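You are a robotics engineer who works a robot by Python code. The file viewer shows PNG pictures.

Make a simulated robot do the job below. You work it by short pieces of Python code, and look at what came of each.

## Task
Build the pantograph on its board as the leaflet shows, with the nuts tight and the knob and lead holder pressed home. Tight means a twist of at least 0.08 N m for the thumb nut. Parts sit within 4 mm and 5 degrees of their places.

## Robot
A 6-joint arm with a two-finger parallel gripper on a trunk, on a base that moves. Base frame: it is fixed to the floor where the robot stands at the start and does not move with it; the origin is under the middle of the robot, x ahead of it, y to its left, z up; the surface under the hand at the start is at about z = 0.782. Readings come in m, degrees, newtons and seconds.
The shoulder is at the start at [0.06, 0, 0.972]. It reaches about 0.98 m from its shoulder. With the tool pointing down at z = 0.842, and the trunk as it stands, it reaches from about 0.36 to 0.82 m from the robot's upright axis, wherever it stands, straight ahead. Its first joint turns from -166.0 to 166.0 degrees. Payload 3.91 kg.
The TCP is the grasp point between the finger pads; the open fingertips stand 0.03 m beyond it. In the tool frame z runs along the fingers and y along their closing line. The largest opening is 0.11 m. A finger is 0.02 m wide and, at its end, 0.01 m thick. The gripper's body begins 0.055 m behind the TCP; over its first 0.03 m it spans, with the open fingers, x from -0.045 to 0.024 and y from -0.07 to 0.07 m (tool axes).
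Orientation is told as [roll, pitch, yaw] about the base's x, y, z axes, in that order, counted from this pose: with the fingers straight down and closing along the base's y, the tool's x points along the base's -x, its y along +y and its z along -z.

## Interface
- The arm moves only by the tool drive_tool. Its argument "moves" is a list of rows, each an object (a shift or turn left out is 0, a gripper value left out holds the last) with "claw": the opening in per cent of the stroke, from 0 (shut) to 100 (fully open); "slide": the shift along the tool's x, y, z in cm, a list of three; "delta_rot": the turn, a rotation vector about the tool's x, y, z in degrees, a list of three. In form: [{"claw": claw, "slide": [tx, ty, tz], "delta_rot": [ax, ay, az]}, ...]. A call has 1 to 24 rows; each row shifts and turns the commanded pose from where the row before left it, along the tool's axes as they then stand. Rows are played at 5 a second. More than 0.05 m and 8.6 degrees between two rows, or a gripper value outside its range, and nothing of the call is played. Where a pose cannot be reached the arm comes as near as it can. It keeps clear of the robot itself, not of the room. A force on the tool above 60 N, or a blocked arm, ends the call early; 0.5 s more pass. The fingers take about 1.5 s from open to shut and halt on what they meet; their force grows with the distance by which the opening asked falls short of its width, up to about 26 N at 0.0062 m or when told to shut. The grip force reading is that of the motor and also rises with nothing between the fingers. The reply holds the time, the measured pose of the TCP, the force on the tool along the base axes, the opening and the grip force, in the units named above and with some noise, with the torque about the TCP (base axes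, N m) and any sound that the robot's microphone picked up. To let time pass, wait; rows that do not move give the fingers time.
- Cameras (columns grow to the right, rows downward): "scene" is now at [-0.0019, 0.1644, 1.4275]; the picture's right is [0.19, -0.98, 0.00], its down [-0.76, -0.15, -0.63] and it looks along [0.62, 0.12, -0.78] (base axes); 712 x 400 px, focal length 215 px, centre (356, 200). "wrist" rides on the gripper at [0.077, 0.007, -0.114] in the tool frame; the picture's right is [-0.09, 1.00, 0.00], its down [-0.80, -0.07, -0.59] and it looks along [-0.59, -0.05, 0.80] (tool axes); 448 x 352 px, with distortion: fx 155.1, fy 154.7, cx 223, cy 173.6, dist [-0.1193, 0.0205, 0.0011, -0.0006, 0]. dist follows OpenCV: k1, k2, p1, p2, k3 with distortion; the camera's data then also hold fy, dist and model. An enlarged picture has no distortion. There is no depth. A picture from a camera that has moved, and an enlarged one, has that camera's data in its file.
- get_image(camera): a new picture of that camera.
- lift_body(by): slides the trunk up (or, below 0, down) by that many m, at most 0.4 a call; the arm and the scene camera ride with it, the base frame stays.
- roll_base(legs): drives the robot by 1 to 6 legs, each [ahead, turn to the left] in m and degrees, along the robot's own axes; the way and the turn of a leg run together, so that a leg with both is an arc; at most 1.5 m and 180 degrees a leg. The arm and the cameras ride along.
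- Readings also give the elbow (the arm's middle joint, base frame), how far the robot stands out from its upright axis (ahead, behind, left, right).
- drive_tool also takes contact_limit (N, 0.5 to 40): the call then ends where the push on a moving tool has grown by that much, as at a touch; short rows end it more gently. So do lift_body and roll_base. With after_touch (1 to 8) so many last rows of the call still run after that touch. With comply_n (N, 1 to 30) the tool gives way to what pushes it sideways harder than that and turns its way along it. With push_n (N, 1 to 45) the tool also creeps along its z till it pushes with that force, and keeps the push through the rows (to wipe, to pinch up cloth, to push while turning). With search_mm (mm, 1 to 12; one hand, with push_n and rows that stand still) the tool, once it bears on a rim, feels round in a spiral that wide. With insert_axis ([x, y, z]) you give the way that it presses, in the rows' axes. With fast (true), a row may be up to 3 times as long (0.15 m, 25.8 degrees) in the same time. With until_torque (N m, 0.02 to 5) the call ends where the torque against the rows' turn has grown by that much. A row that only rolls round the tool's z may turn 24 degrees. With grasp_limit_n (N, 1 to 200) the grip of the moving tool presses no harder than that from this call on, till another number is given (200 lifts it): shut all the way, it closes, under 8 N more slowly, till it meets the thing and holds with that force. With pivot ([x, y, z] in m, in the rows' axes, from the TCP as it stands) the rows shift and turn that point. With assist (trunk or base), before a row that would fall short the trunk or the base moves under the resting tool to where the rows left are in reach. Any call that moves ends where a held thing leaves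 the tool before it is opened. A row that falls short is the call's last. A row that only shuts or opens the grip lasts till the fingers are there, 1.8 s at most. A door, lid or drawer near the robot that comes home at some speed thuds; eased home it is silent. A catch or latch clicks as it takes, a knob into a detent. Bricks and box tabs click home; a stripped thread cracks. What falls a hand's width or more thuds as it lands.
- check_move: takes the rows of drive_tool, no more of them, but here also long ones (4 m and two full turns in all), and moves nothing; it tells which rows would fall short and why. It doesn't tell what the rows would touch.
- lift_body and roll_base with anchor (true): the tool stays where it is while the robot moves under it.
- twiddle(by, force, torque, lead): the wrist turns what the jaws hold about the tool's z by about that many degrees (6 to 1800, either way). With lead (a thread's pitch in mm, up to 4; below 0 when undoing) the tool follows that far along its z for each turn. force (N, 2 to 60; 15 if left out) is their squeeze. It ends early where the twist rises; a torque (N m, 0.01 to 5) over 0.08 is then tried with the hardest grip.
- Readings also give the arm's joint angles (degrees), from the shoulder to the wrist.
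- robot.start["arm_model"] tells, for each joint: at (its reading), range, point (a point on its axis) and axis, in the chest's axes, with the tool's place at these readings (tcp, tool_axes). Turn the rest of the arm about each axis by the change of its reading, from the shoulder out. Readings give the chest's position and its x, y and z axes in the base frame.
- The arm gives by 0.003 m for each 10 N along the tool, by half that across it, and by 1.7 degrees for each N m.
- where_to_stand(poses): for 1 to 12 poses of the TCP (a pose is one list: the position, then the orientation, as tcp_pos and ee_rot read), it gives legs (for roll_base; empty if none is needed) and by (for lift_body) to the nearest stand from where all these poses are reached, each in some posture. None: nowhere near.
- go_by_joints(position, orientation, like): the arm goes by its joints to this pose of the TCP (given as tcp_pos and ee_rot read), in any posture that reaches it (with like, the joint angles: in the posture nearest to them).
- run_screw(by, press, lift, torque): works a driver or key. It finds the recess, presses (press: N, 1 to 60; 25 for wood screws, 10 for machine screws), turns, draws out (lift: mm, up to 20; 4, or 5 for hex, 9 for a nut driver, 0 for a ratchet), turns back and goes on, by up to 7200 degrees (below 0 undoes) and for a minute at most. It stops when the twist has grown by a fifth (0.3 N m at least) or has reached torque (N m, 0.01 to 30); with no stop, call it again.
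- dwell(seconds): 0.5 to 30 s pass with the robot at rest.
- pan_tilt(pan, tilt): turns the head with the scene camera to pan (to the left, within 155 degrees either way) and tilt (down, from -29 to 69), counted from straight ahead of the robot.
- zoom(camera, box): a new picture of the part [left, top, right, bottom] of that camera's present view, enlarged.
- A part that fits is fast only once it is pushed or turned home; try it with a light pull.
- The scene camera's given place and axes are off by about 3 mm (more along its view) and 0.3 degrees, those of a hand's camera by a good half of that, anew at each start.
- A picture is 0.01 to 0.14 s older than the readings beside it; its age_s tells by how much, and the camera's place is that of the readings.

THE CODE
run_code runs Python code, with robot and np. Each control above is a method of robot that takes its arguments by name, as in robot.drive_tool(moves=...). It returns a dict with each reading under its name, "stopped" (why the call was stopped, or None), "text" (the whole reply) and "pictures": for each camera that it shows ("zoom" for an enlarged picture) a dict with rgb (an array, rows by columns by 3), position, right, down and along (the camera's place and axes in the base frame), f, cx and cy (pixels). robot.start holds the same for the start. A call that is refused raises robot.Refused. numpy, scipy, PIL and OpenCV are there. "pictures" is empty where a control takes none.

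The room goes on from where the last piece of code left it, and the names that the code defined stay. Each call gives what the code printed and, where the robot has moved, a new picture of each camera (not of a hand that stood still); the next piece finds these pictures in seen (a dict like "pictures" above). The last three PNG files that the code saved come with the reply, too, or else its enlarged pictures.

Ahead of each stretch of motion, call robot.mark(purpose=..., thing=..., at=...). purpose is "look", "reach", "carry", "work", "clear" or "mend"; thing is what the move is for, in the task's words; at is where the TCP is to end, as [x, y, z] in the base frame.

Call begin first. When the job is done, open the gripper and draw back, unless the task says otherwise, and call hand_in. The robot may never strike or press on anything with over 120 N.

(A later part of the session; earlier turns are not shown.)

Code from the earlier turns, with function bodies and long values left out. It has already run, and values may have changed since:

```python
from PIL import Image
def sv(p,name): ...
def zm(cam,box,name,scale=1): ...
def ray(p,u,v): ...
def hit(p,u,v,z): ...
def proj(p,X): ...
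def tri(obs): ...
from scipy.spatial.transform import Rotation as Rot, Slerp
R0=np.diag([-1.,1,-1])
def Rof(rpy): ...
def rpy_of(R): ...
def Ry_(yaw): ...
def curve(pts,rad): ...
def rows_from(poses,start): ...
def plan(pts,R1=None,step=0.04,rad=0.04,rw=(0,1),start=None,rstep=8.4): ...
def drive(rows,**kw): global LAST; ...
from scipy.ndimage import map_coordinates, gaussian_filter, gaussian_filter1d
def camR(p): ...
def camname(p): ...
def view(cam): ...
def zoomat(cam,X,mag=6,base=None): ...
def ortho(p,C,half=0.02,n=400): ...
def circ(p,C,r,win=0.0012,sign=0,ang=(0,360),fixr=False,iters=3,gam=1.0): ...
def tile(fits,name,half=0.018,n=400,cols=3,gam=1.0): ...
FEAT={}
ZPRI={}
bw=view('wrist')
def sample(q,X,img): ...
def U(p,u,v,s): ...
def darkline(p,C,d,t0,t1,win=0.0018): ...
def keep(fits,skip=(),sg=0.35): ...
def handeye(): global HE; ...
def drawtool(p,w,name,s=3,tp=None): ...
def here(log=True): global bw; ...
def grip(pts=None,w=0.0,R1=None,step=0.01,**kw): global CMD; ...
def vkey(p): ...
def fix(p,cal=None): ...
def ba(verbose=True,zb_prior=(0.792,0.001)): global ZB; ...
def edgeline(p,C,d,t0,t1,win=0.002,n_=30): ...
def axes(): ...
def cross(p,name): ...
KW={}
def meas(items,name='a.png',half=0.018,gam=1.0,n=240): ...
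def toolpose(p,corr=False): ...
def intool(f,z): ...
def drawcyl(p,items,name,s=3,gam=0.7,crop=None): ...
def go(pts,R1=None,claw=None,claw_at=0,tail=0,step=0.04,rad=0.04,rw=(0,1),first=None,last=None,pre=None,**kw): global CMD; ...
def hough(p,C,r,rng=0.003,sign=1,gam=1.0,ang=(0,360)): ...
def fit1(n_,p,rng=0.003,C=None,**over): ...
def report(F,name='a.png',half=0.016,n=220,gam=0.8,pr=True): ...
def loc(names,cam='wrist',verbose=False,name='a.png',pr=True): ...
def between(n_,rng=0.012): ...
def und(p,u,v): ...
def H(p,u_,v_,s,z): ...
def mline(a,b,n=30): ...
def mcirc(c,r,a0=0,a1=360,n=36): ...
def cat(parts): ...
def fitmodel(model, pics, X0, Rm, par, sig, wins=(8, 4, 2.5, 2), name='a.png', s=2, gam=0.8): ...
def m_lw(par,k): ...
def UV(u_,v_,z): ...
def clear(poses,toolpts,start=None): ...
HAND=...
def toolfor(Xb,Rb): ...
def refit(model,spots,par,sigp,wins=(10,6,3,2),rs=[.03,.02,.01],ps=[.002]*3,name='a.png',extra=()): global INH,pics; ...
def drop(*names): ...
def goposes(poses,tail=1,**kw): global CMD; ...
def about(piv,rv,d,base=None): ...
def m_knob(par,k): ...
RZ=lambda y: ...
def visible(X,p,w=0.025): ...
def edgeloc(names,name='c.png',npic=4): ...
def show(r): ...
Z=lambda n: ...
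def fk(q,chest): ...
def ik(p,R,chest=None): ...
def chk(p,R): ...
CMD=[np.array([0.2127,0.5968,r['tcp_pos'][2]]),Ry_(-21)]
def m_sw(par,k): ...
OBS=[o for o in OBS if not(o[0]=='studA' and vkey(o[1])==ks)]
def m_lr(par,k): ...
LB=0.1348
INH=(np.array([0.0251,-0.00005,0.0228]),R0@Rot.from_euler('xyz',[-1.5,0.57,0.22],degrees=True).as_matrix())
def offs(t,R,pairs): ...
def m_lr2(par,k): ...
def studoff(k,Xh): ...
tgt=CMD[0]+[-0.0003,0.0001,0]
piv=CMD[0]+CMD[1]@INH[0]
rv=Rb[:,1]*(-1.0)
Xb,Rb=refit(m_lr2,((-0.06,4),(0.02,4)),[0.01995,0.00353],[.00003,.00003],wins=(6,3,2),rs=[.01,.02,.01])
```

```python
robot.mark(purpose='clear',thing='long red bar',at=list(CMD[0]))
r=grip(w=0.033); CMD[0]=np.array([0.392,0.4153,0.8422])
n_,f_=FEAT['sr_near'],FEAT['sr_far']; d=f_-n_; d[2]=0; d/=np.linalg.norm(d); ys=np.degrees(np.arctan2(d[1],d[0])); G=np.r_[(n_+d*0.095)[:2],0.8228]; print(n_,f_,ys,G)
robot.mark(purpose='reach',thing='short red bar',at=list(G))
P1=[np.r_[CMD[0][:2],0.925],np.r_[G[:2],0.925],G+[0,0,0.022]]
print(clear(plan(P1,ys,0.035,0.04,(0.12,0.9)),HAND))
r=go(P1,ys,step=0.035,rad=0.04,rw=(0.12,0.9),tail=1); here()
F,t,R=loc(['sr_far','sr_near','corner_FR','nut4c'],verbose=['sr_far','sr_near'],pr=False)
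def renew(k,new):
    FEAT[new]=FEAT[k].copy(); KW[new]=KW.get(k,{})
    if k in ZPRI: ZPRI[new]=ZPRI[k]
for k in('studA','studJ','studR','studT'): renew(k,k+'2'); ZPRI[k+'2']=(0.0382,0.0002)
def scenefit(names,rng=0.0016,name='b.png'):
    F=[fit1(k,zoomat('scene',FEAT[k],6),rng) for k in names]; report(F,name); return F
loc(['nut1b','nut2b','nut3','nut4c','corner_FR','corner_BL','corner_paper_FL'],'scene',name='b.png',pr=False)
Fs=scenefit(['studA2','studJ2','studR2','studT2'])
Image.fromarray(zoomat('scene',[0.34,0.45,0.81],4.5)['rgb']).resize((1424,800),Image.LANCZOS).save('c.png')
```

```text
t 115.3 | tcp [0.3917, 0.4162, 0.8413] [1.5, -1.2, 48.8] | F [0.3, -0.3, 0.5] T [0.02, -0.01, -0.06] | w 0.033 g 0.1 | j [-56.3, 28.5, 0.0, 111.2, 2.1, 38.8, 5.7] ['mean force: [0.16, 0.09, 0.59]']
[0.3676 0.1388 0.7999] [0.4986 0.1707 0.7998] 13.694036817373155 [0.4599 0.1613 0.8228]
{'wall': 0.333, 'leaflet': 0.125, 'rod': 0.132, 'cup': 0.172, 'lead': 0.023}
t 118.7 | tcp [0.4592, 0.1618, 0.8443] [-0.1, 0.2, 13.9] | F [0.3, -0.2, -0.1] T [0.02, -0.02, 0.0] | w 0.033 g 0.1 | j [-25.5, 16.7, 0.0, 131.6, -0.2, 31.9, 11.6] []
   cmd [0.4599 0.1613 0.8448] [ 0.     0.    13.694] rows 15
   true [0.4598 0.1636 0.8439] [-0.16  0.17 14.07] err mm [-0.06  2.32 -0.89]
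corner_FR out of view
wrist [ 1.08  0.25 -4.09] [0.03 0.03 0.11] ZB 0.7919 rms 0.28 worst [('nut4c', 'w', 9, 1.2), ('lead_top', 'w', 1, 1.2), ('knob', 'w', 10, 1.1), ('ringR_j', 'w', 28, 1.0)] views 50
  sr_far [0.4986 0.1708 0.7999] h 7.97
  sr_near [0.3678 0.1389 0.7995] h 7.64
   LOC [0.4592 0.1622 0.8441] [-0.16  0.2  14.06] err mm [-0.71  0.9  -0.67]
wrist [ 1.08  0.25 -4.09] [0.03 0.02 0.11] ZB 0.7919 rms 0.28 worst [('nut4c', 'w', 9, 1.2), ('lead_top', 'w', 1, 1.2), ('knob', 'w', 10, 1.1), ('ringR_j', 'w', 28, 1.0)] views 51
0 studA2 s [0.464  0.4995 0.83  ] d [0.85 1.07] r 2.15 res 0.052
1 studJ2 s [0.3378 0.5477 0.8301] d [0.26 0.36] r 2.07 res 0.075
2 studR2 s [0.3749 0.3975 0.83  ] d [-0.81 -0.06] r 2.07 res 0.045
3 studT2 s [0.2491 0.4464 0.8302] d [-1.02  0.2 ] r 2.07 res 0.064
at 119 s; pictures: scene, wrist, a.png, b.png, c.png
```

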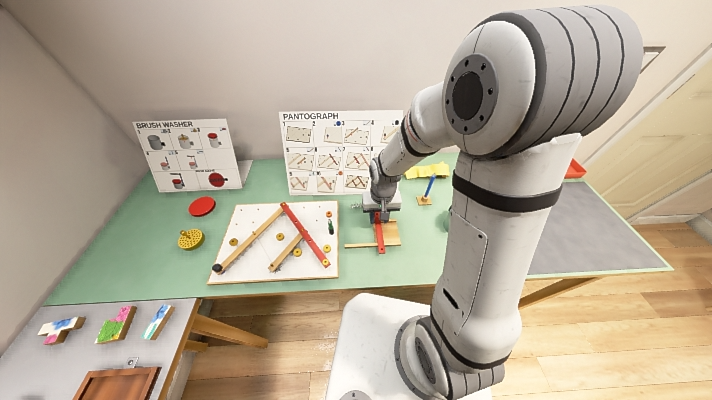

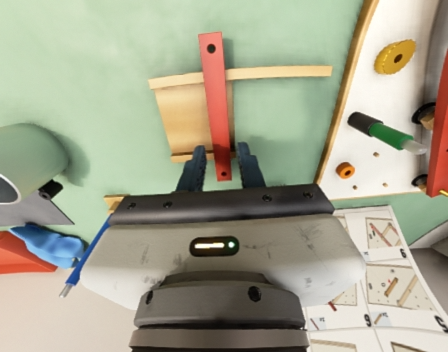

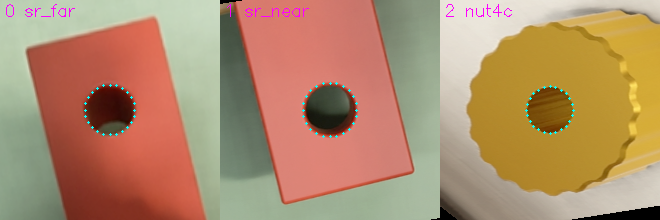

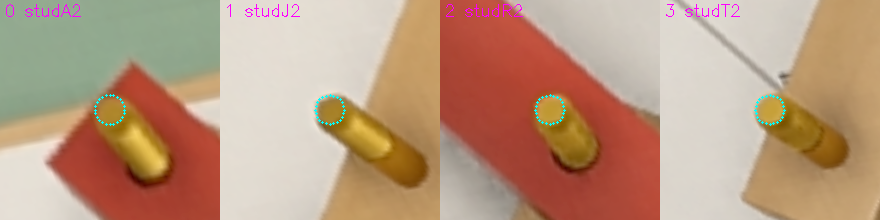

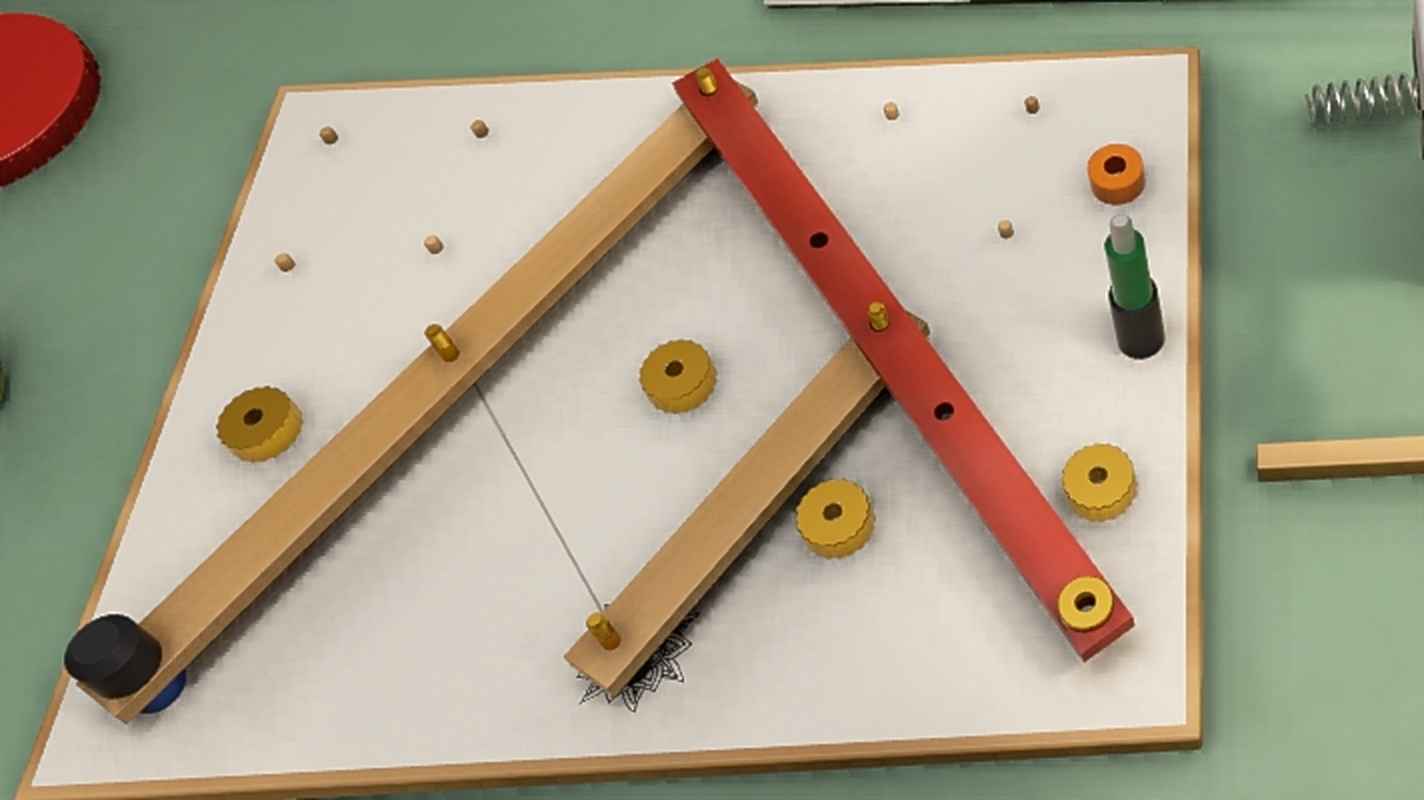

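```python
keep(Fs); ba(verbose=['studJ2','studT2'])
r=go([G+[0,0,0.015],G],step=0.007,rad=0.004,tail=1); here()
x,f=between('sr_near',0.008); assert abs(x[1])<0.003 and abs(x[0]-0.095)<0.004
r=grip(); here()
def m_sr(par,k):
    W,rh,E=par
    return cat([mcirc([0,0,0],rh,-80,80,18),mcirc([LB,0,0],rh,120,240,14),mline([-E,-.008,0],[-E,.008,0],12)]+[mline([a,s*W/2,0],[b,s*W/2,0],n) for s in(-1,1) for a,b,n in[(-0.008,0.078,60),(0.12,0.138,10)]])
parQ=[0.0199,0.00353,0.012]
t,R=toolpose(bw,True); f=fit1('sr_near',zoomat('wrist',n_,6),0.004); INH=(R.T@(f['C']-t),R.T@RZ(rpy_of(R)[2]))
Xb,Rb=refit(m_sr,((0.008,4),(0.10,4)),parQ,[.0001,.00005,.0002],wins=(6,4,3,2),rs=[.003,.002,.01],name='c.png')
assert 0.018<r['width']<0.021
sJ,sT=FEAT['studJ2'],FEAT['studT2']; d=sJ-sT; d[2]=0; print(np.linalg.norm(d)); d/=np.linalg.norm(d); yQ=np.degrees(np.arctan2(d[1],d[0])); Xm=(sJ+sT)/2-d*LB/2
hov,Rf=toolfor(Xm+[0,0,0.0075+0.006],RZ(yQ))
robot.mark(purpose='carry',thing='short red bar',at=list(hov-[0,0,0.0245]))
P1=[np.r_[CMD[0][:2],0.935],np.r_[hov[:2],0.935],hov]
BARQ=np.array([[x,y,0.03] for x in np.linspace(-0.052,0.107,18) for y in(-.01,.01)])
print(clear(plan(P1,Rf,0.035,0.045,(0.1,0.88)),np.vstack([HAND,BARQ])))
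r=go(P1,Rf,step=0.035,rad=0.045,rw=(0.1,0.88),tail=2); here()
F,t,R=loc(['nut2b','nut3','nut1b','nut4c','studR2','corner_paper_FL','orangeb'],name='b.png',pr=False)
o=offs(t,R,[('studT2',0),('studJ2',LB)]); INH0=INH
Xb,Rb=refit(m_sr,((0.008,4),(0.10,4)),parQ,[.0001,.00005,.0001],wins=(6,4,3,2),rs=[.003,.004,.01])
```

```text
wrist [ 1.08  0.25 -4.09] [0.03 0.02 0.11] ZB 0.7919 rms 0.28 worst [('nut4c', 'w', 9, 1.2), ('lead_top', 'w', 1, 1.2), ('knob', 'w', 10, 1.1), ('ringR_j', 'w', 28, 1.0)] views 51
  studJ2 [0.3378 0.5478 0.8301] h 38.2
  studT2 [0.2491 0.4465 0.8301] h 38.2
t 120.0 | tcp [0.4584, 0.1616, 0.823] [-0.1, 0.2, 13.9] | F [0.8, 0.0, -0.4] T [0.0, 0.01, 0.04] | w 0.033 g 0.0 | j [-25.5, 19.4, 0.0, 132.3, -0.2, 28.6, 11.6] []
   cmd [0.4599 0.1613 0.8228] [ 0.     0.    13.694] rows 6
   true [0.4586 0.1611 0.8238] [-0.12  0.16 14.02] err mm [-1.23 -0.17  1.03]
    sr_near in tool mm [93.55  0.18 24.55] res 0.03
t 120.8 | tcp [0.4585, 0.1616, 0.8227] [-0.1, 0.2, 13.8] | F [0.0, -0.1, -0.3] T [-0.02, 0.01, 0.0] | w 0.0192 g 25.8 | j [-25.4, 19.4, 0.0, 132.3, -0.2, 28.5, 11.8] ['mean force: [0.18, -0.09, -0.26]']
   true [0.4597 0.1603 0.8236] [-0.16  0.16 13.66] err mm [-0.15 -0.93  0.82]
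   fit dpos [ 0.22  0.01 -0.06] drot [ 0.01 -0.09  0.28] par [19.65  3.55 12.06] | sd [0.06 0.03 0.27] [0.17 0.11 0.02] | n 150 med px 0.18
   in hand [ 0.0936 -0.0007  0.0244] [ 0.17 -0.25  0.28] | world [0.3689 0.1375 0.7995] [ 0.01 -0.09 13.94]
0.13458044620664444
{'wall': 0.348, 'leaflet': 0.089, 'rod': 0.132, 'cup': 0.168, 'lead': 0.033}
t 124.7 | tcp [0.3077, 0.5188, 0.8679] [0.0, 0.4, 48.4] | F [0.7, 0.1, 0.1] T [0.01, 0.0, 0.0] | w 0.0192 g 26.0 | j [-70.0, 32.9, 0.0, 98.2, 0.1, 49.2, 21.6] ['mean force: [-0.03, -0.09, -0.21]']
   cmd [0.3106 0.5171 0.8676] [-0.1756  0.2517 48.5133] rows 19
   true [0.3076 0.5177 0.8664] [-0.08  0.3  48.45] err mm [-2.95  0.58 -1.18]
wrist [ 1.08  0.28 -4.1 ] [0.03 0.02 0.11] ZB 0.7919 rms 0.27 worst [('nut4c', 'w', 9, 1.2), ('lead_top', 'w', 1, 1.2), ('knob', 'w', 10, 1.1), ('ringR_j', 'w', 28, 1.0)] views 52
   LOC [0.3074 0.5179 0.8673] [-0.05  0.31 48.4 ] err mm [-3.15  0.75 -0.3 ]
   hole - stud mm [('studT2', array([-3.45,  0.83,  5.8 ])), ('studJ2', array([-3.09,  0.82,  5.66]))]
   fit dpos [0.23 0.35 0.58] drot [-0.    0.2  -0.13] par [19.83  3.58 12.13] | sd [0.06 0.03 0.34] [0.17 0.16 0.02] | n 153 med px 0.11
   in hand [ 0.0934 -0.0003  0.0238] [ 0.17 -0.05  0.15] | world [0.2456 0.4477 0.844 ] [ 0.12  0.26 48.55]
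at 125 s; pictures: scene, wrist, c.png, b.png, a.png
```

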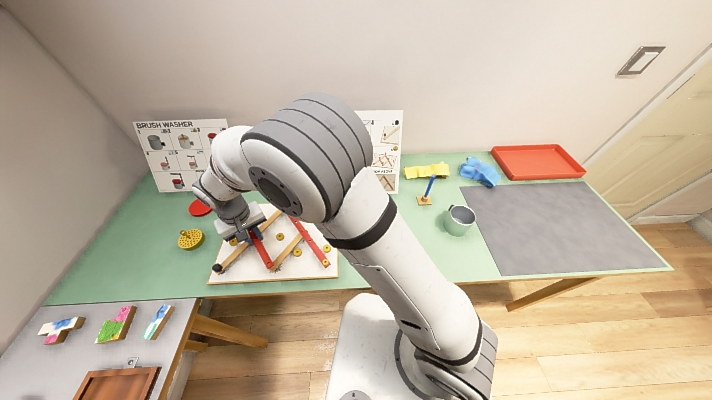

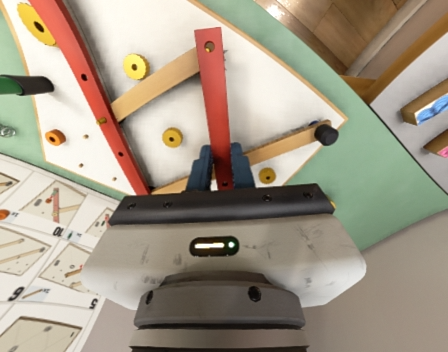

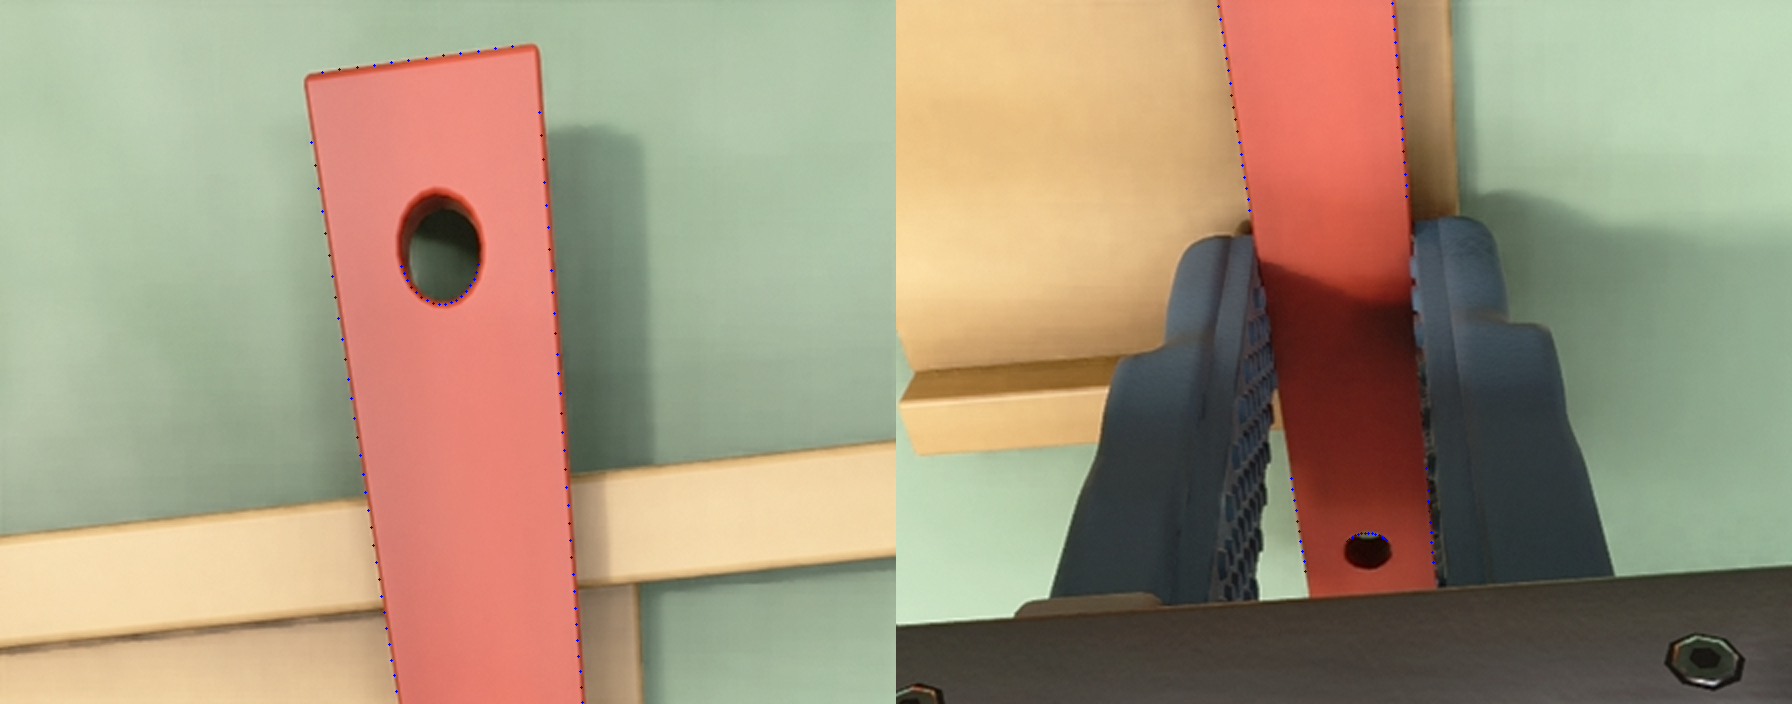

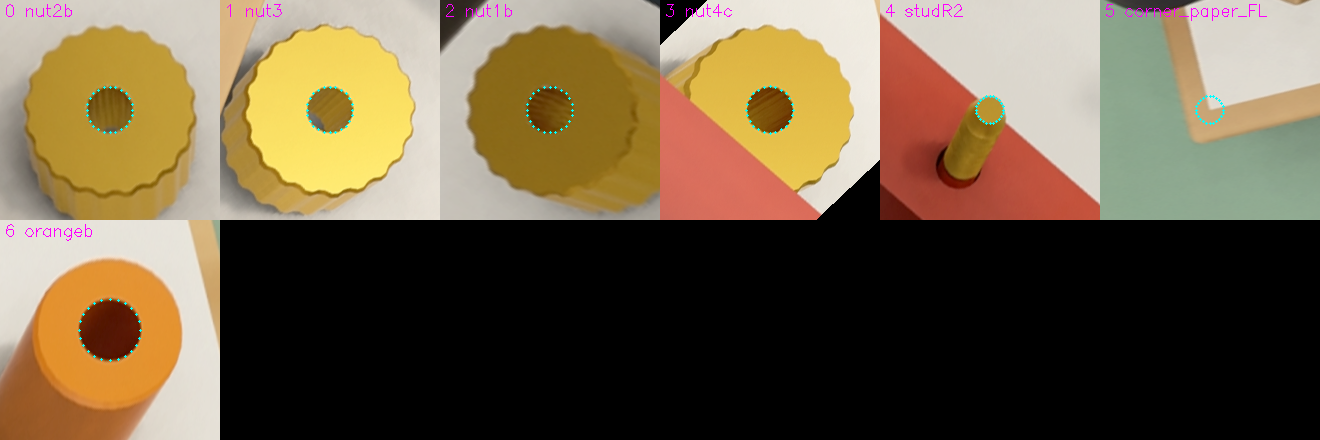

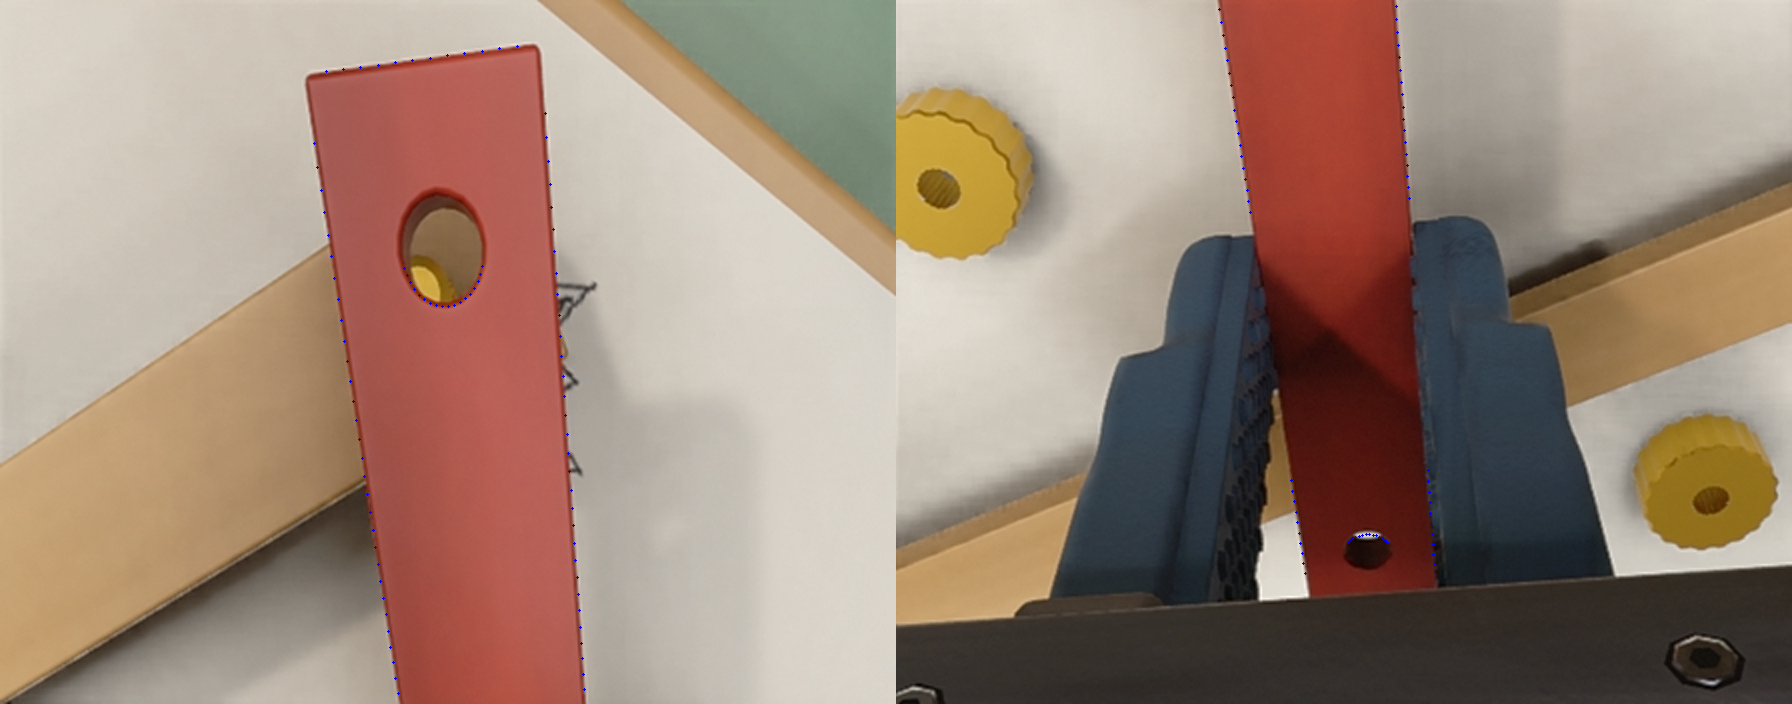

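```python
INH=(np.array([0.0936,-0.0003,0.0244]),R0@Rot.from_euler('xyz',[0.17,-0.2,0.15],degrees=True).as_matrix())
r=go([CMD[0]+[0.0012,-0.0005,-0.003]],step=0.0015,tail=3); here()
NM=['nut2b','nut3','nut1b','nut4c','studR2','corner_paper_FL','orangeb']
F,t,R=loc(NM,name='b.png',pr=False)
o=offs(t,R,[('studT2',0),('studJ2',LB)])
sv(zoomat('wrist',FEAT['studT2'],6),'a.png')
```

```text
t 126.2 | tcp [0.3105, 0.5181, 0.8648] [0.0, 0.4, 48.4] | F [-0.2, 0.5, 0.5] T [0.05, 0.01, 0.01] | w 0.0192 g 25.7 | j [-69.7, 33.1, 0.0, 98.3, 0.1, 48.9, 21.3] ['mean force: [-0.12, 0.08, -0.5]']
   cmd [0.3118 0.5166 0.8646] [-0.1756  0.2517 48.5133] rows 7
   true [0.3094 0.5167 0.8646] [-0.1   0.36 48.34] err mm [-2.4   0.05  0.04]
wrist [ 1.04  0.27 -4.1 ] [0.02 0.03 0.11] ZB 0.7919 rms 0.27 worst [('nut4c', 'w', 9, 1.2), ('lead_top', 'w', 1, 1.2), ('knob', 'w', 10, 1.1), ('ringR_j', 'w', 28, 1.0)] views 53
   LOC [0.3101 0.517  0.865 ] [-0.05  0.32 48.38] err mm [-1.61  0.34  0.43]
   hole - stud mm [('studT2', array([-1.01,  0.21,  3.57])), ('studJ2', array([-0.39, -0.03,  3.28]))]
at 126 s; pictures: scene, wrist, b.png, a.png
```

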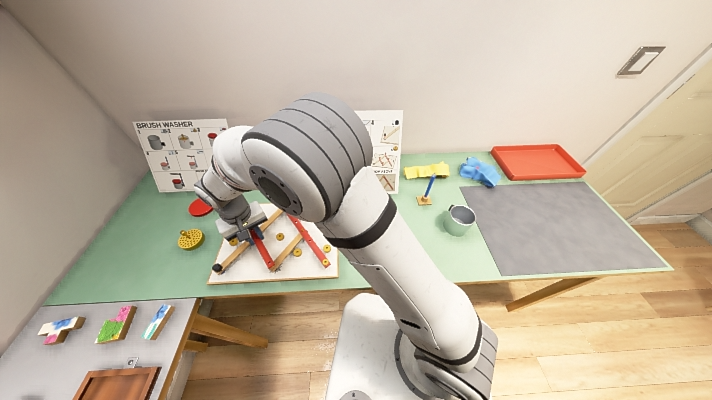

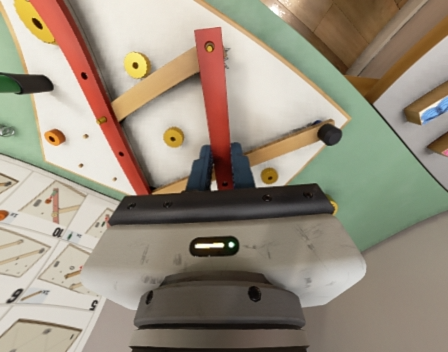

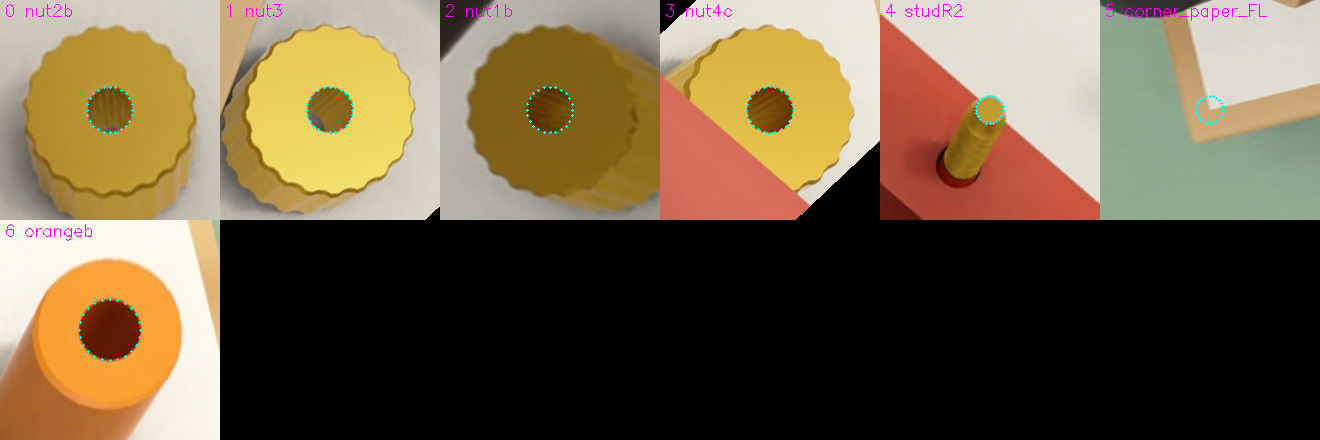

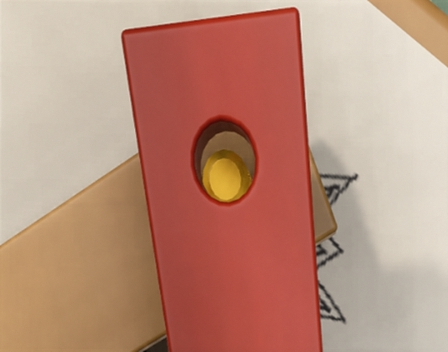

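```python
R1=RZ(0.15)@CMD[1]
r=go([np.r_[CMD[0][:2],0.8415]],R1,step=0.003,rw=(0,0.2),tail=1,contact_limit=3.5); here()
F,t,R=loc(NM,name='b.png',pr=False)
o=offs(t,R,[('studT2',0),('studJ2',LB)])
Image.fromarray(np.hstack([zoomat('wrist',FEAT[k],7)['rgb'] for k in('studT2','studJ2')])).resize((1344,528),Image.LANCZOS).save('a.png')
```

```text
t 129.1 | tcp [0.3101, 0.5163, 0.8431] [-0.1, 0.4, 48.9] | F [0.1, -0.7, 0.7] T [0.02, -0.02, 0.01] | w 0.0192 g 26.0 | j [-69.7, 34.9, 0.0, 99.1, 0.1, 46.3, 20.8] ["stopped in row 11: the force on the tool changed by as much as was asked; the commanded pose now lies on the row's line, as far along as the tool got"]
   cmd [0.3118 0.5166 0.8431] [-0.1756  0.2517 48.6633] rows 11
   true [0.3104 0.5174 0.8437] [-0.1   0.26 48.89] err mm [-1.36  0.74  0.59]
wrist [ 1.06  0.26 -4.12] [0.02 0.03 0.11] ZB 0.7919 rms 0.27 worst [('nut4c', 'w', 9, 1.2), ('lead_top', 'w', 1, 1.2), ('knob', 'w', 10, 1.1), ('ringR_j', 'w', 28, 1.0)] views 54
   LOC [0.3098 0.5167 0.8435] [-0.08  0.29 48.89] err mm [-1.98  0.05  0.41]
   hole - stud mm [('studT2', array([ -0.72,  -0.66, -18.01])), ('studJ2', array([ -1.02,  -0.11, -18.22]))]
at 129 s; pictures: scene, wrist, b.png, a.png
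```

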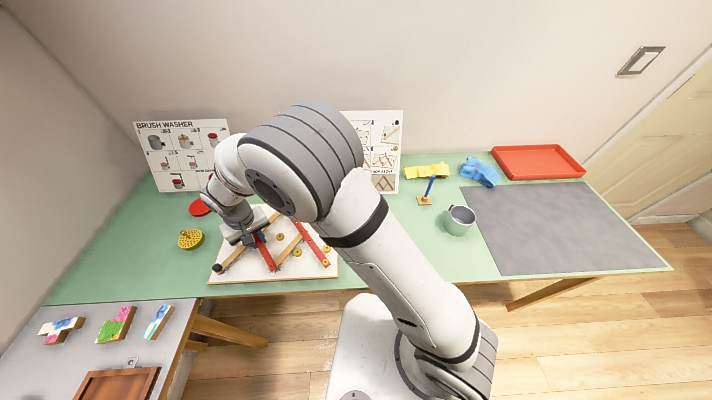

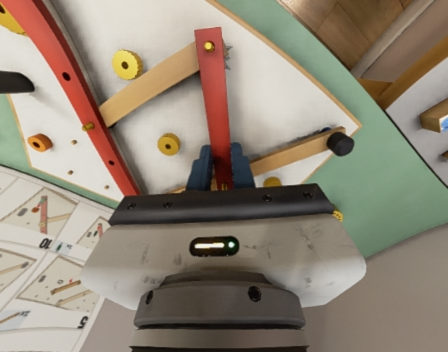

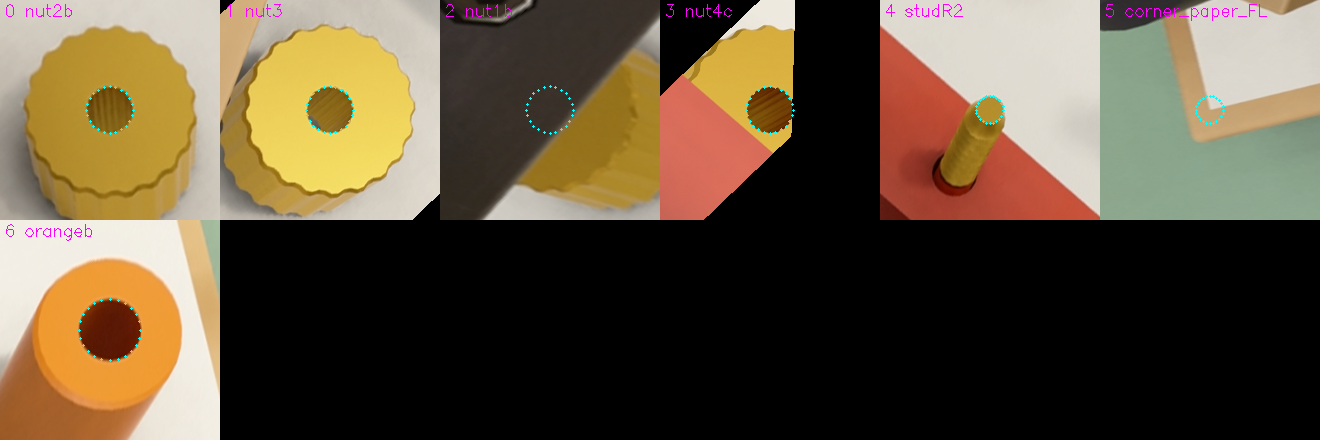

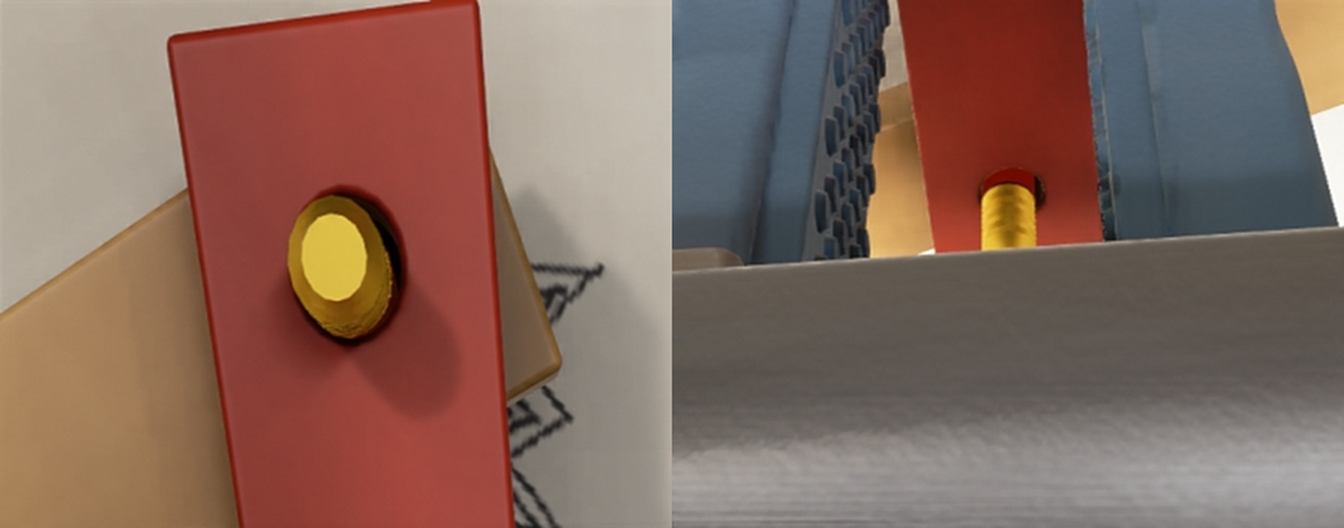

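```python
drop('nut1b'); ba(verbose=False)
ob=[o_ for o_ in OBS if o_[0]=='studJ' and camname(o_[1])=='wrist']
ims=[]
for o_ in ob[2:5]:
    q=fix(o_[1]); S_=FEAT['studJ']; dd=q['position']-S_; a0=np.arctan2(dd[1],dd[0]); th=a0+np.linspace(-1.2,1.2,120); zz=np.linspace(0,-0.013,520)
    X=np.zeros((520,120,3)); X[...,0]=S_[0]+0.003*np.cos(th); X[...,1]=S_[1]+0.003*np.sin(th); X[...,2]=S_[2]+zz[:,None]; I=sample(q,X,o_[1]['rgb'].astype(float)); ims.append(I)
    pr=I[80:400,20:100].mean((1,2)); pr=pr-gaussian_filter1d(pr,40); fr=np.fft.rfftfreq(4096,0.025); sp=np.abs(np.fft.rfft(pr*np.hanning(len(pr)),4096)); print('period mm',1/fr[sp.argmax()])
Image.fromarray(np.hstack(ims).astype(np.uint8)).save('c.png')
robot.mark(purpose='clear',thing='short red bar',at=list(CMD[0]))
r=grip(w=0.038); CMD[0]=CMD[0]+[-0.001,0,0]
def pick_nut(k,yaw,names,zup=0.872,step=0.028):
    global INH,t,R,F
    N=FEAT[k]; G=np.r_[N[:2],0.825]
    robot.mark(purpose='reach',thing='thumb nut',at=list(G))
    go([np.r_[CMD[0][:2],zup],np.r_[G[:2],zup],G+[0,0,0.012]],yaw,step=step,rad=0.02,rw=(0.12,0.8),tail=1); here()
    F,t,R=loc(names,name='b.png',pr=False); return between(k)
x,f=pick_nut('nut1b',70,['nut2b','nut3','corner_paper_FL','corner_BL','studR2','orangeb'])
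for k in('studA','studJ','studR','studT'): renew(k+'2',k+'3')
Fs=[fit1(k,zoomat('wrist',FEAT[k],6),0.0016) for k in('studJ3','studA3')]; report(Fs)
```

```text
wrist [ 1.06  0.26 -4.12] [0.02 0.03 0.11] ZB 0.7919 rms 0.27 worst [('nut4c', 'w', 9, 1.2), ('lead_top', 'w', 1, 1.2), ('knob', 'w', 10, 1.1), ('ringR_j', 'w', 28, 1.0)] views 54
period mm 0.9846153846153847
period mm 0.9941747572815534
period mm 5.12
t 129.9 | tcp [0.3102, 0.5164, 0.8429] [-0.1, 0.4, 48.9] | F [-0.7, -0.2, 0.2] T [0.02, -0.03, 0.01] | w 0.0377 g 0.0 | j [-69.7, 34.9, 0.0, 99.1, 0.1, 46.3, 20.8] ['mean force: [-0.06, -0.33, 0.14]']
t 131.8 | tcp [0.3042, 0.6121, 0.837] [0.2, 0.1, 70.3] | F [0.4, -0.5, 0.4] T [0.0, 0.01, 0.02] | w 0.0377 g 0.0 | j [-73.2, 46.1, 0.0, 78.6, 0.2, 55.5, 2.7] []
   cmd [0.3057 0.6111 0.837 ] [ 0.  0. 70.] rows 8
   true [0.303  0.6116 0.8377] [ 0.06  0.2  70.26] err mm [-2.68  0.51  0.75]
nut3 out of view
studR2 out of view
orangeb out of view
corner_paper_FL no fit
corner_BL no fit
corner_paper_FL no fit
corner_BL no fit
wrist [ 1.03  0.25 -4.13] [0.02 0.03 0.11] ZB 0.7919 rms 0.27 worst [('nut4c', 'w', 9, 1.2), ('lead_top', 'w', 1, 1.2), ('knob', 'w', 10, 1.1), ('ringR_j', 'w', 28, 1.0)] views 55
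   LOC [0.3036 0.6116 0.8381] [ 0.05  0.19 70.26] err mm [-2.1   0.52  1.05]
    nut1b in tool mm [-0.82 -2.08 35.34] res 0.048
0 studJ3 w [0.3377 0.548  0.8301] d [-0.07  0.22] r 2.07 res 0.034
1 studA3 w [0.4644 0.4989 0.8301] d [ 0.47 -0.53] r 2.04 res 0.016
at 132 s; pictures: scene, wrist, c.png, b.png, a.png
```

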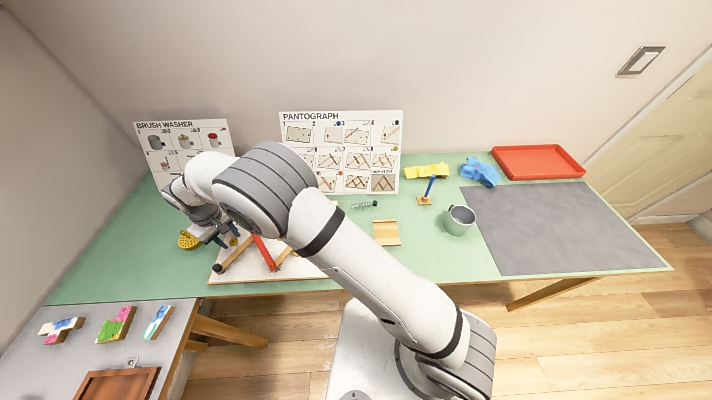

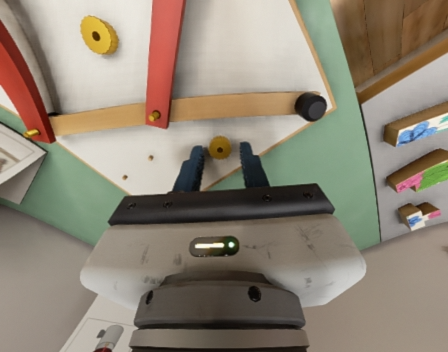

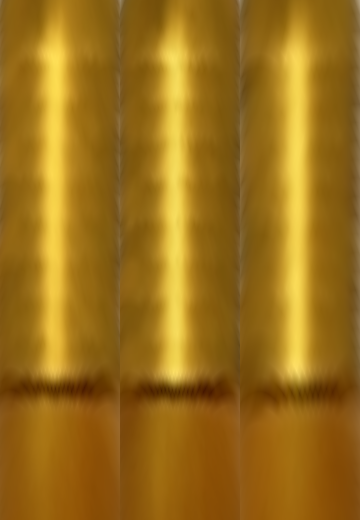

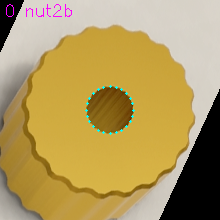

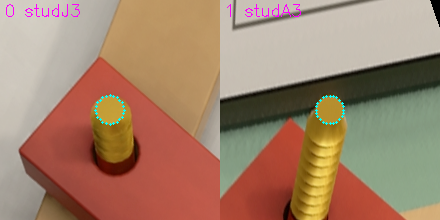

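```python
keep(Fs+[f]); FEAT['knobtop']=np.r_[FEAT['post_top'][:2],0.8322]; KW['knobtop']=dict(r=0.007,sign=0,gam=0.5)
F,t,R=loc(['nut2b','nut1b','studJ3','studA3','knobtop'],name='b.png',pr=False); x,f=between('nut1b')
def down_grip(k,x,names,z=0.825,gain=0.6):
    global INH,t,R,F
    tgt=CMD[0]+gain*(CMD[1]@np.r_[x[:2],0]); tgt[2]=z
    go([tgt],step=0.005,tail=1); here()
    F,t,R=loc(names,name='b.png',pr=False); x,f=between(k)
    assert abs(x[0])<0.0012 and abs(x[1])<0.003 and f['res']<1e-4
    r=grip(); here(); F,t,R=loc(names,name='b.png',pr=False); x,f=between(k); report([f],'a.png',n=400,half=0.02)
    INH=(x,R0.copy())
down_grip('nut1b',x,['nut2b','studJ3','studA3','knobtop'])
```

```text
wrist [ 1.03  0.24 -4.13] [0.02 0.03 0.11] ZB 0.7919 rms 0.27 worst [('nut4c', 'w', 9, 1.2), ('lead_top', 'w', 1, 1.2), ('knob', 'w', 10, 1.1), ('ringR_j', 'w', 28, 1.0)] views 55
   LOC [0.3036 0.6114 0.8375] [ 0.04  0.22 70.32] err mm [-2.06  0.31  0.55]
    nut1b in tool mm [-0.54 -2.06 34.84] res 0.05
t 133.0 | tcp [0.3045, 0.612, 0.8249] [0.2, 0.1, 70.3] | F [-0.3, -0.4, 0.4] T [0.01, 0.01, -0.02] | w 0.0377 g 0.0 | j [-73.1, 47.0, 0.0, 78.9, 0.2, 54.3, 2.6] []
   cmd [0.3069 0.611  0.825 ] [ 0.  0. 70.] rows 5
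   true [0.3058 0.612  0.8251] [ 0.18  0.22 70.2 ] err mm [-1.12  1.03  0.1 ]
wrist [ 1.08  0.25 -4.16] [0.03 0.03 0.11] ZB 0.7919 rms 0.27 worst [('nut4c', 'w', 9, 1.2), ('lead_top', 'w', 1, 1.2), ('knob', 'w', 10, 1.1), ('ringR_j', 'w', 28, 1.0)] views 56
   LOC [0.3049 0.6115 0.8253] [ 0.14  0.24 70.27] err mm [-2.06  0.49  0.29]
    nut1b in tool mm [-0.24 -0.83 22.58] res 0.049
t 133.7 | tcp [0.3044, 0.6122, 0.8262] [0.2, 0.1, 70.3] | F [-0.4, -0.3, 0.7] T [0.03, 0.01, 0.0] | w 0.0236 g 25.4 | j [-73.1, 47.0, 0.0, 78.8, 0.2, 54.4, 2.6] ['mean force: [0.24, 0.1, 0.22]']
   true [0.3045 0.6111 0.8258] [ 0.15  0.26 70.31] err mm [-2.42  0.1   0.76]
wrist [ 1.06  0.26 -4.15] [0.03 0.03 0.11] ZB 0.7919 rms 0.27 worst [('nut4c', 'w', 9, 1.2), ('lead_top', 'w', 1, 1.2), ('knob', 'w', 10, 1.1), ('ringR_j', 'w', 28, 1.0)] views 57
   LOC [0.3048 0.6115 0.8261] [ 0.12  0.24 70.29] err mm [-2.08  0.47  1.06]
    nut1b in tool mm [-0.19 -0.08 23.36] res 0.056
0 nut1b w [0.3049 0.6116 0.8027] d [-0.74  0.41] r 3.38 res 0.056
at 134 s; pictures: scene, wrist, b.png, a.png
```

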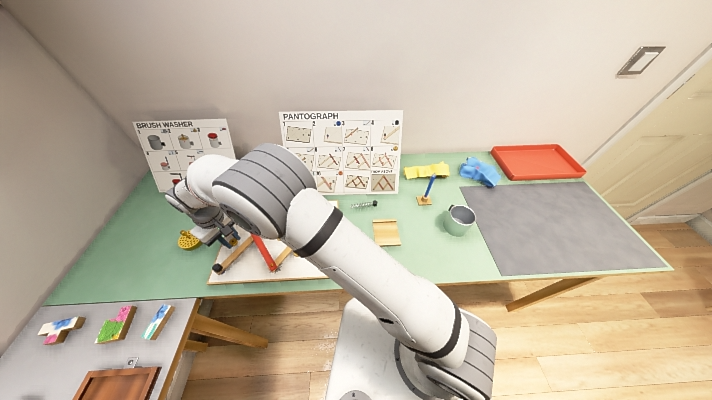

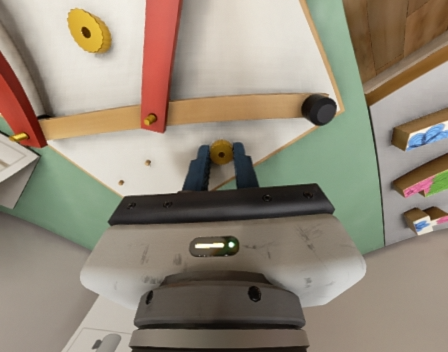

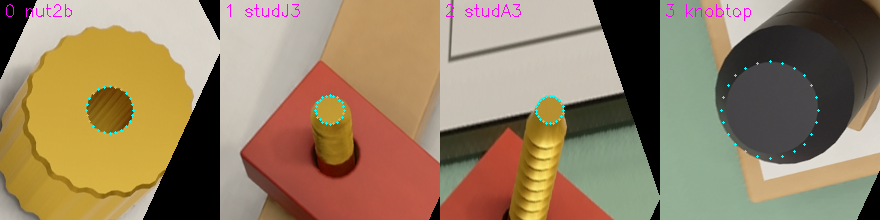

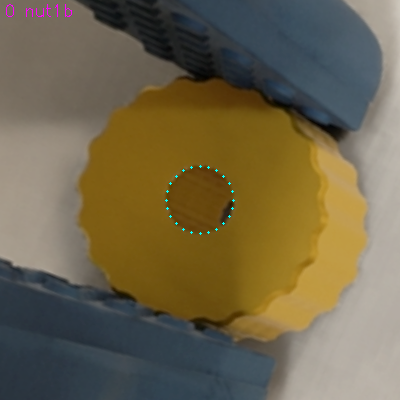

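```python
CMD[0]=CMD[0]+[-0.0012,0.0003,0]
NH=0.0109
def nutoff(k,t,R):
    o=t+R@(INH[0]+[0,0,NH])-FEAT[k]; print('   nut bottom - stud top mm',(o*1e3).round(2)); return o
def carry_nut(k,yaw,names,zup=0.882):
    global t,R,F
    hov=FEAT[k]+[0,0,0.0045]-Ry_(yaw)@(INH[0]+[0,0,NH])
    robot.mark(purpose='carry',thing='thumb nut',at=list(hov-[0,0,0.006]))
    go([np.r_[CMD[0][:2],zup],np.r_[hov[:2],zup],hov],yaw,step=0.018,rad=0.012,rw=(0.2,0.9),tail=2); here()
    F,t,R=loc(names,name='b.png',pr=False); sv(zoomat('wrist',FEAT[k],5),'a.png'); return nutoff(k,t,R)
NM=['nut2b','nut3','studA3','knobtop','studR3','studT3','corner_paper_FL']
o=carry_nut('studJ3',70,NM)
```

```text
t 136.2 | tcp [0.3364, 0.5472, 0.8692] [0.2, 0.1, 70.3] | F [-0.4, 0.8, -0.6] T [0.02, -0.04, 0.02] | w 0.0236 g 26.2 | j [-68.3, 37.3, 0.0, 89.8, 0.2, 53.1, -2.1] ['mean force: [-0.3, 0.26, -0.41]']
   cmd [0.3374 0.5476 0.8689] [ 0.  0. 70.] rows 12
   true [0.3362 0.5481 0.8686] [ 0.1   0.3  70.22] err mm [-1.27  0.51 -0.25]
nut3 out of view
corner_paper_FL no fit
wrist [ 1.07  0.25 -4.17] [0.03 0.03 0.11] ZB 0.7919 rms 0.27 worst [('nut4c', 'w', 9, 1.2), ('lead_top', 'w', 1, 1.2), ('knob', 'w', 10, 1.1), ('ringR_j', 'w', 28, 1.0)] views 58
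   LOC [0.3362 0.5475 0.8691] [ 0.11  0.3  70.25] err mm [-1.25 -0.11  0.22]
   nut bottom - stud top mm [-1.36 -0.3   4.72]
at 136 s; pictures: scene, wrist, b.png, a.png
```

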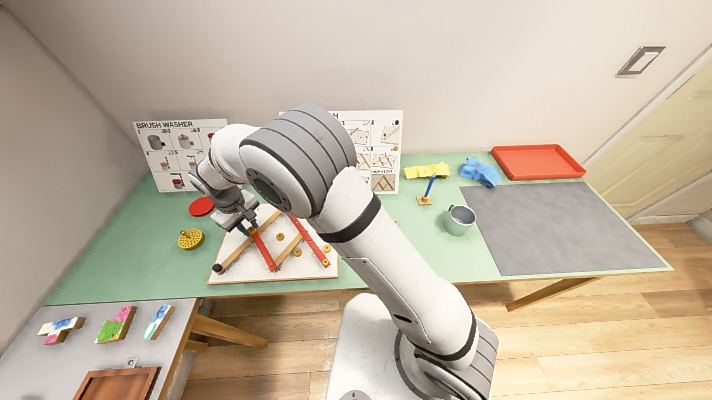

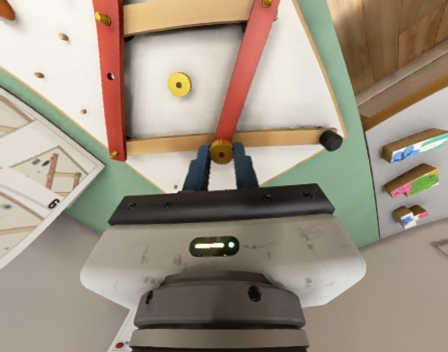

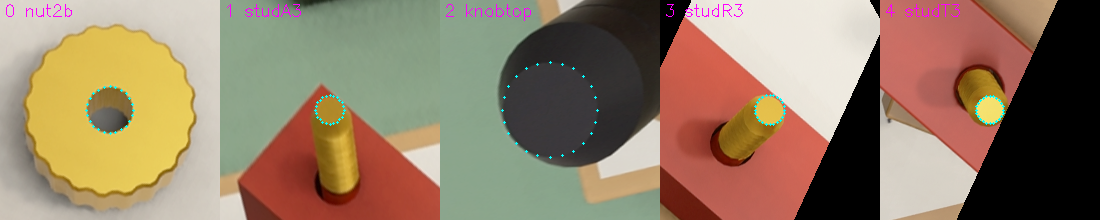

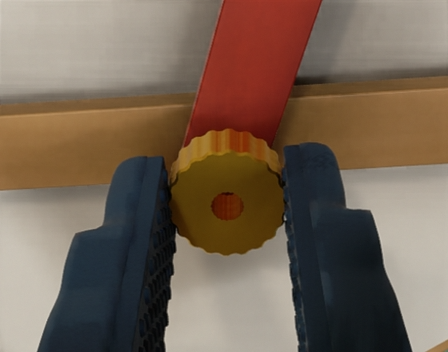

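```python
def seat_nut(k,o,names,gain=0.55):
    global t,R,F
    tgt=CMD[0]-gain*np.r_[o[:2],0]
    go([tgt-[0,0,o[2]+0.011]],pre=[tgt-[0,0,0.0006],tgt-[0,0,0.0014]],step=0.002,contact_limit=3); here()
    F,t,R=loc(names,name='b.png',pr=False)
    Image.fromarray(np.hstack([zoomat('wrist',FEAT[k],7)['rgb'],zoomat('scene',FEAT[k],20)['rgb'][24:376]])).save('a.png'); return nutoff(k,t,R)
NM=['nut2b','studA3','knobtop','studR3','orangeb']
o=seat_nut('studJ3',o,NM)
```

```text
t 138.8 | tcp [0.338, 0.5484, 0.8575] [0.2, 0.1, 70.3] | F [-0.3, -0.1, 0.2] T [-0.02, 0.04, -0.01] | w 0.0235 g 26.8 | j [-68.1, 38.4, 0.0, 89.9, 0.2, 52.0, -2.3] ["stopped in row 10: the force on the tool changed by as much as was asked; the commanded pose now lies on the row's line, as far along as the tool got"]
   cmd [0.3382 0.5478 0.8575] [ 0.  0. 70.] rows 11
   true [0.3387 0.5486 0.859 ] [ 0.23  0.29 70.18] err mm [0.49 0.84 1.51]
orangeb out of view
wrist [ 1.07  0.22 -4.18] [0.03 0.03 0.11] ZB 0.7919 rms 0.5 worst [('studA3', 'w', 58, 11.0), ('nut4c', 'w', 9, 1.2), ('lead_top', 'w', 1, 1.2), ('knob', 'w', 10, 1.1)] views 59
   LOC [0.3391 0.548  0.8577] [ 0.25  0.38 70.22] err mm [0.87 0.23 0.2 ]
   nut bottom - stud top mm [ 1.43  0.16 -6.65]
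at 139 s; pictures: scene, wrist, b.png, a.png
```

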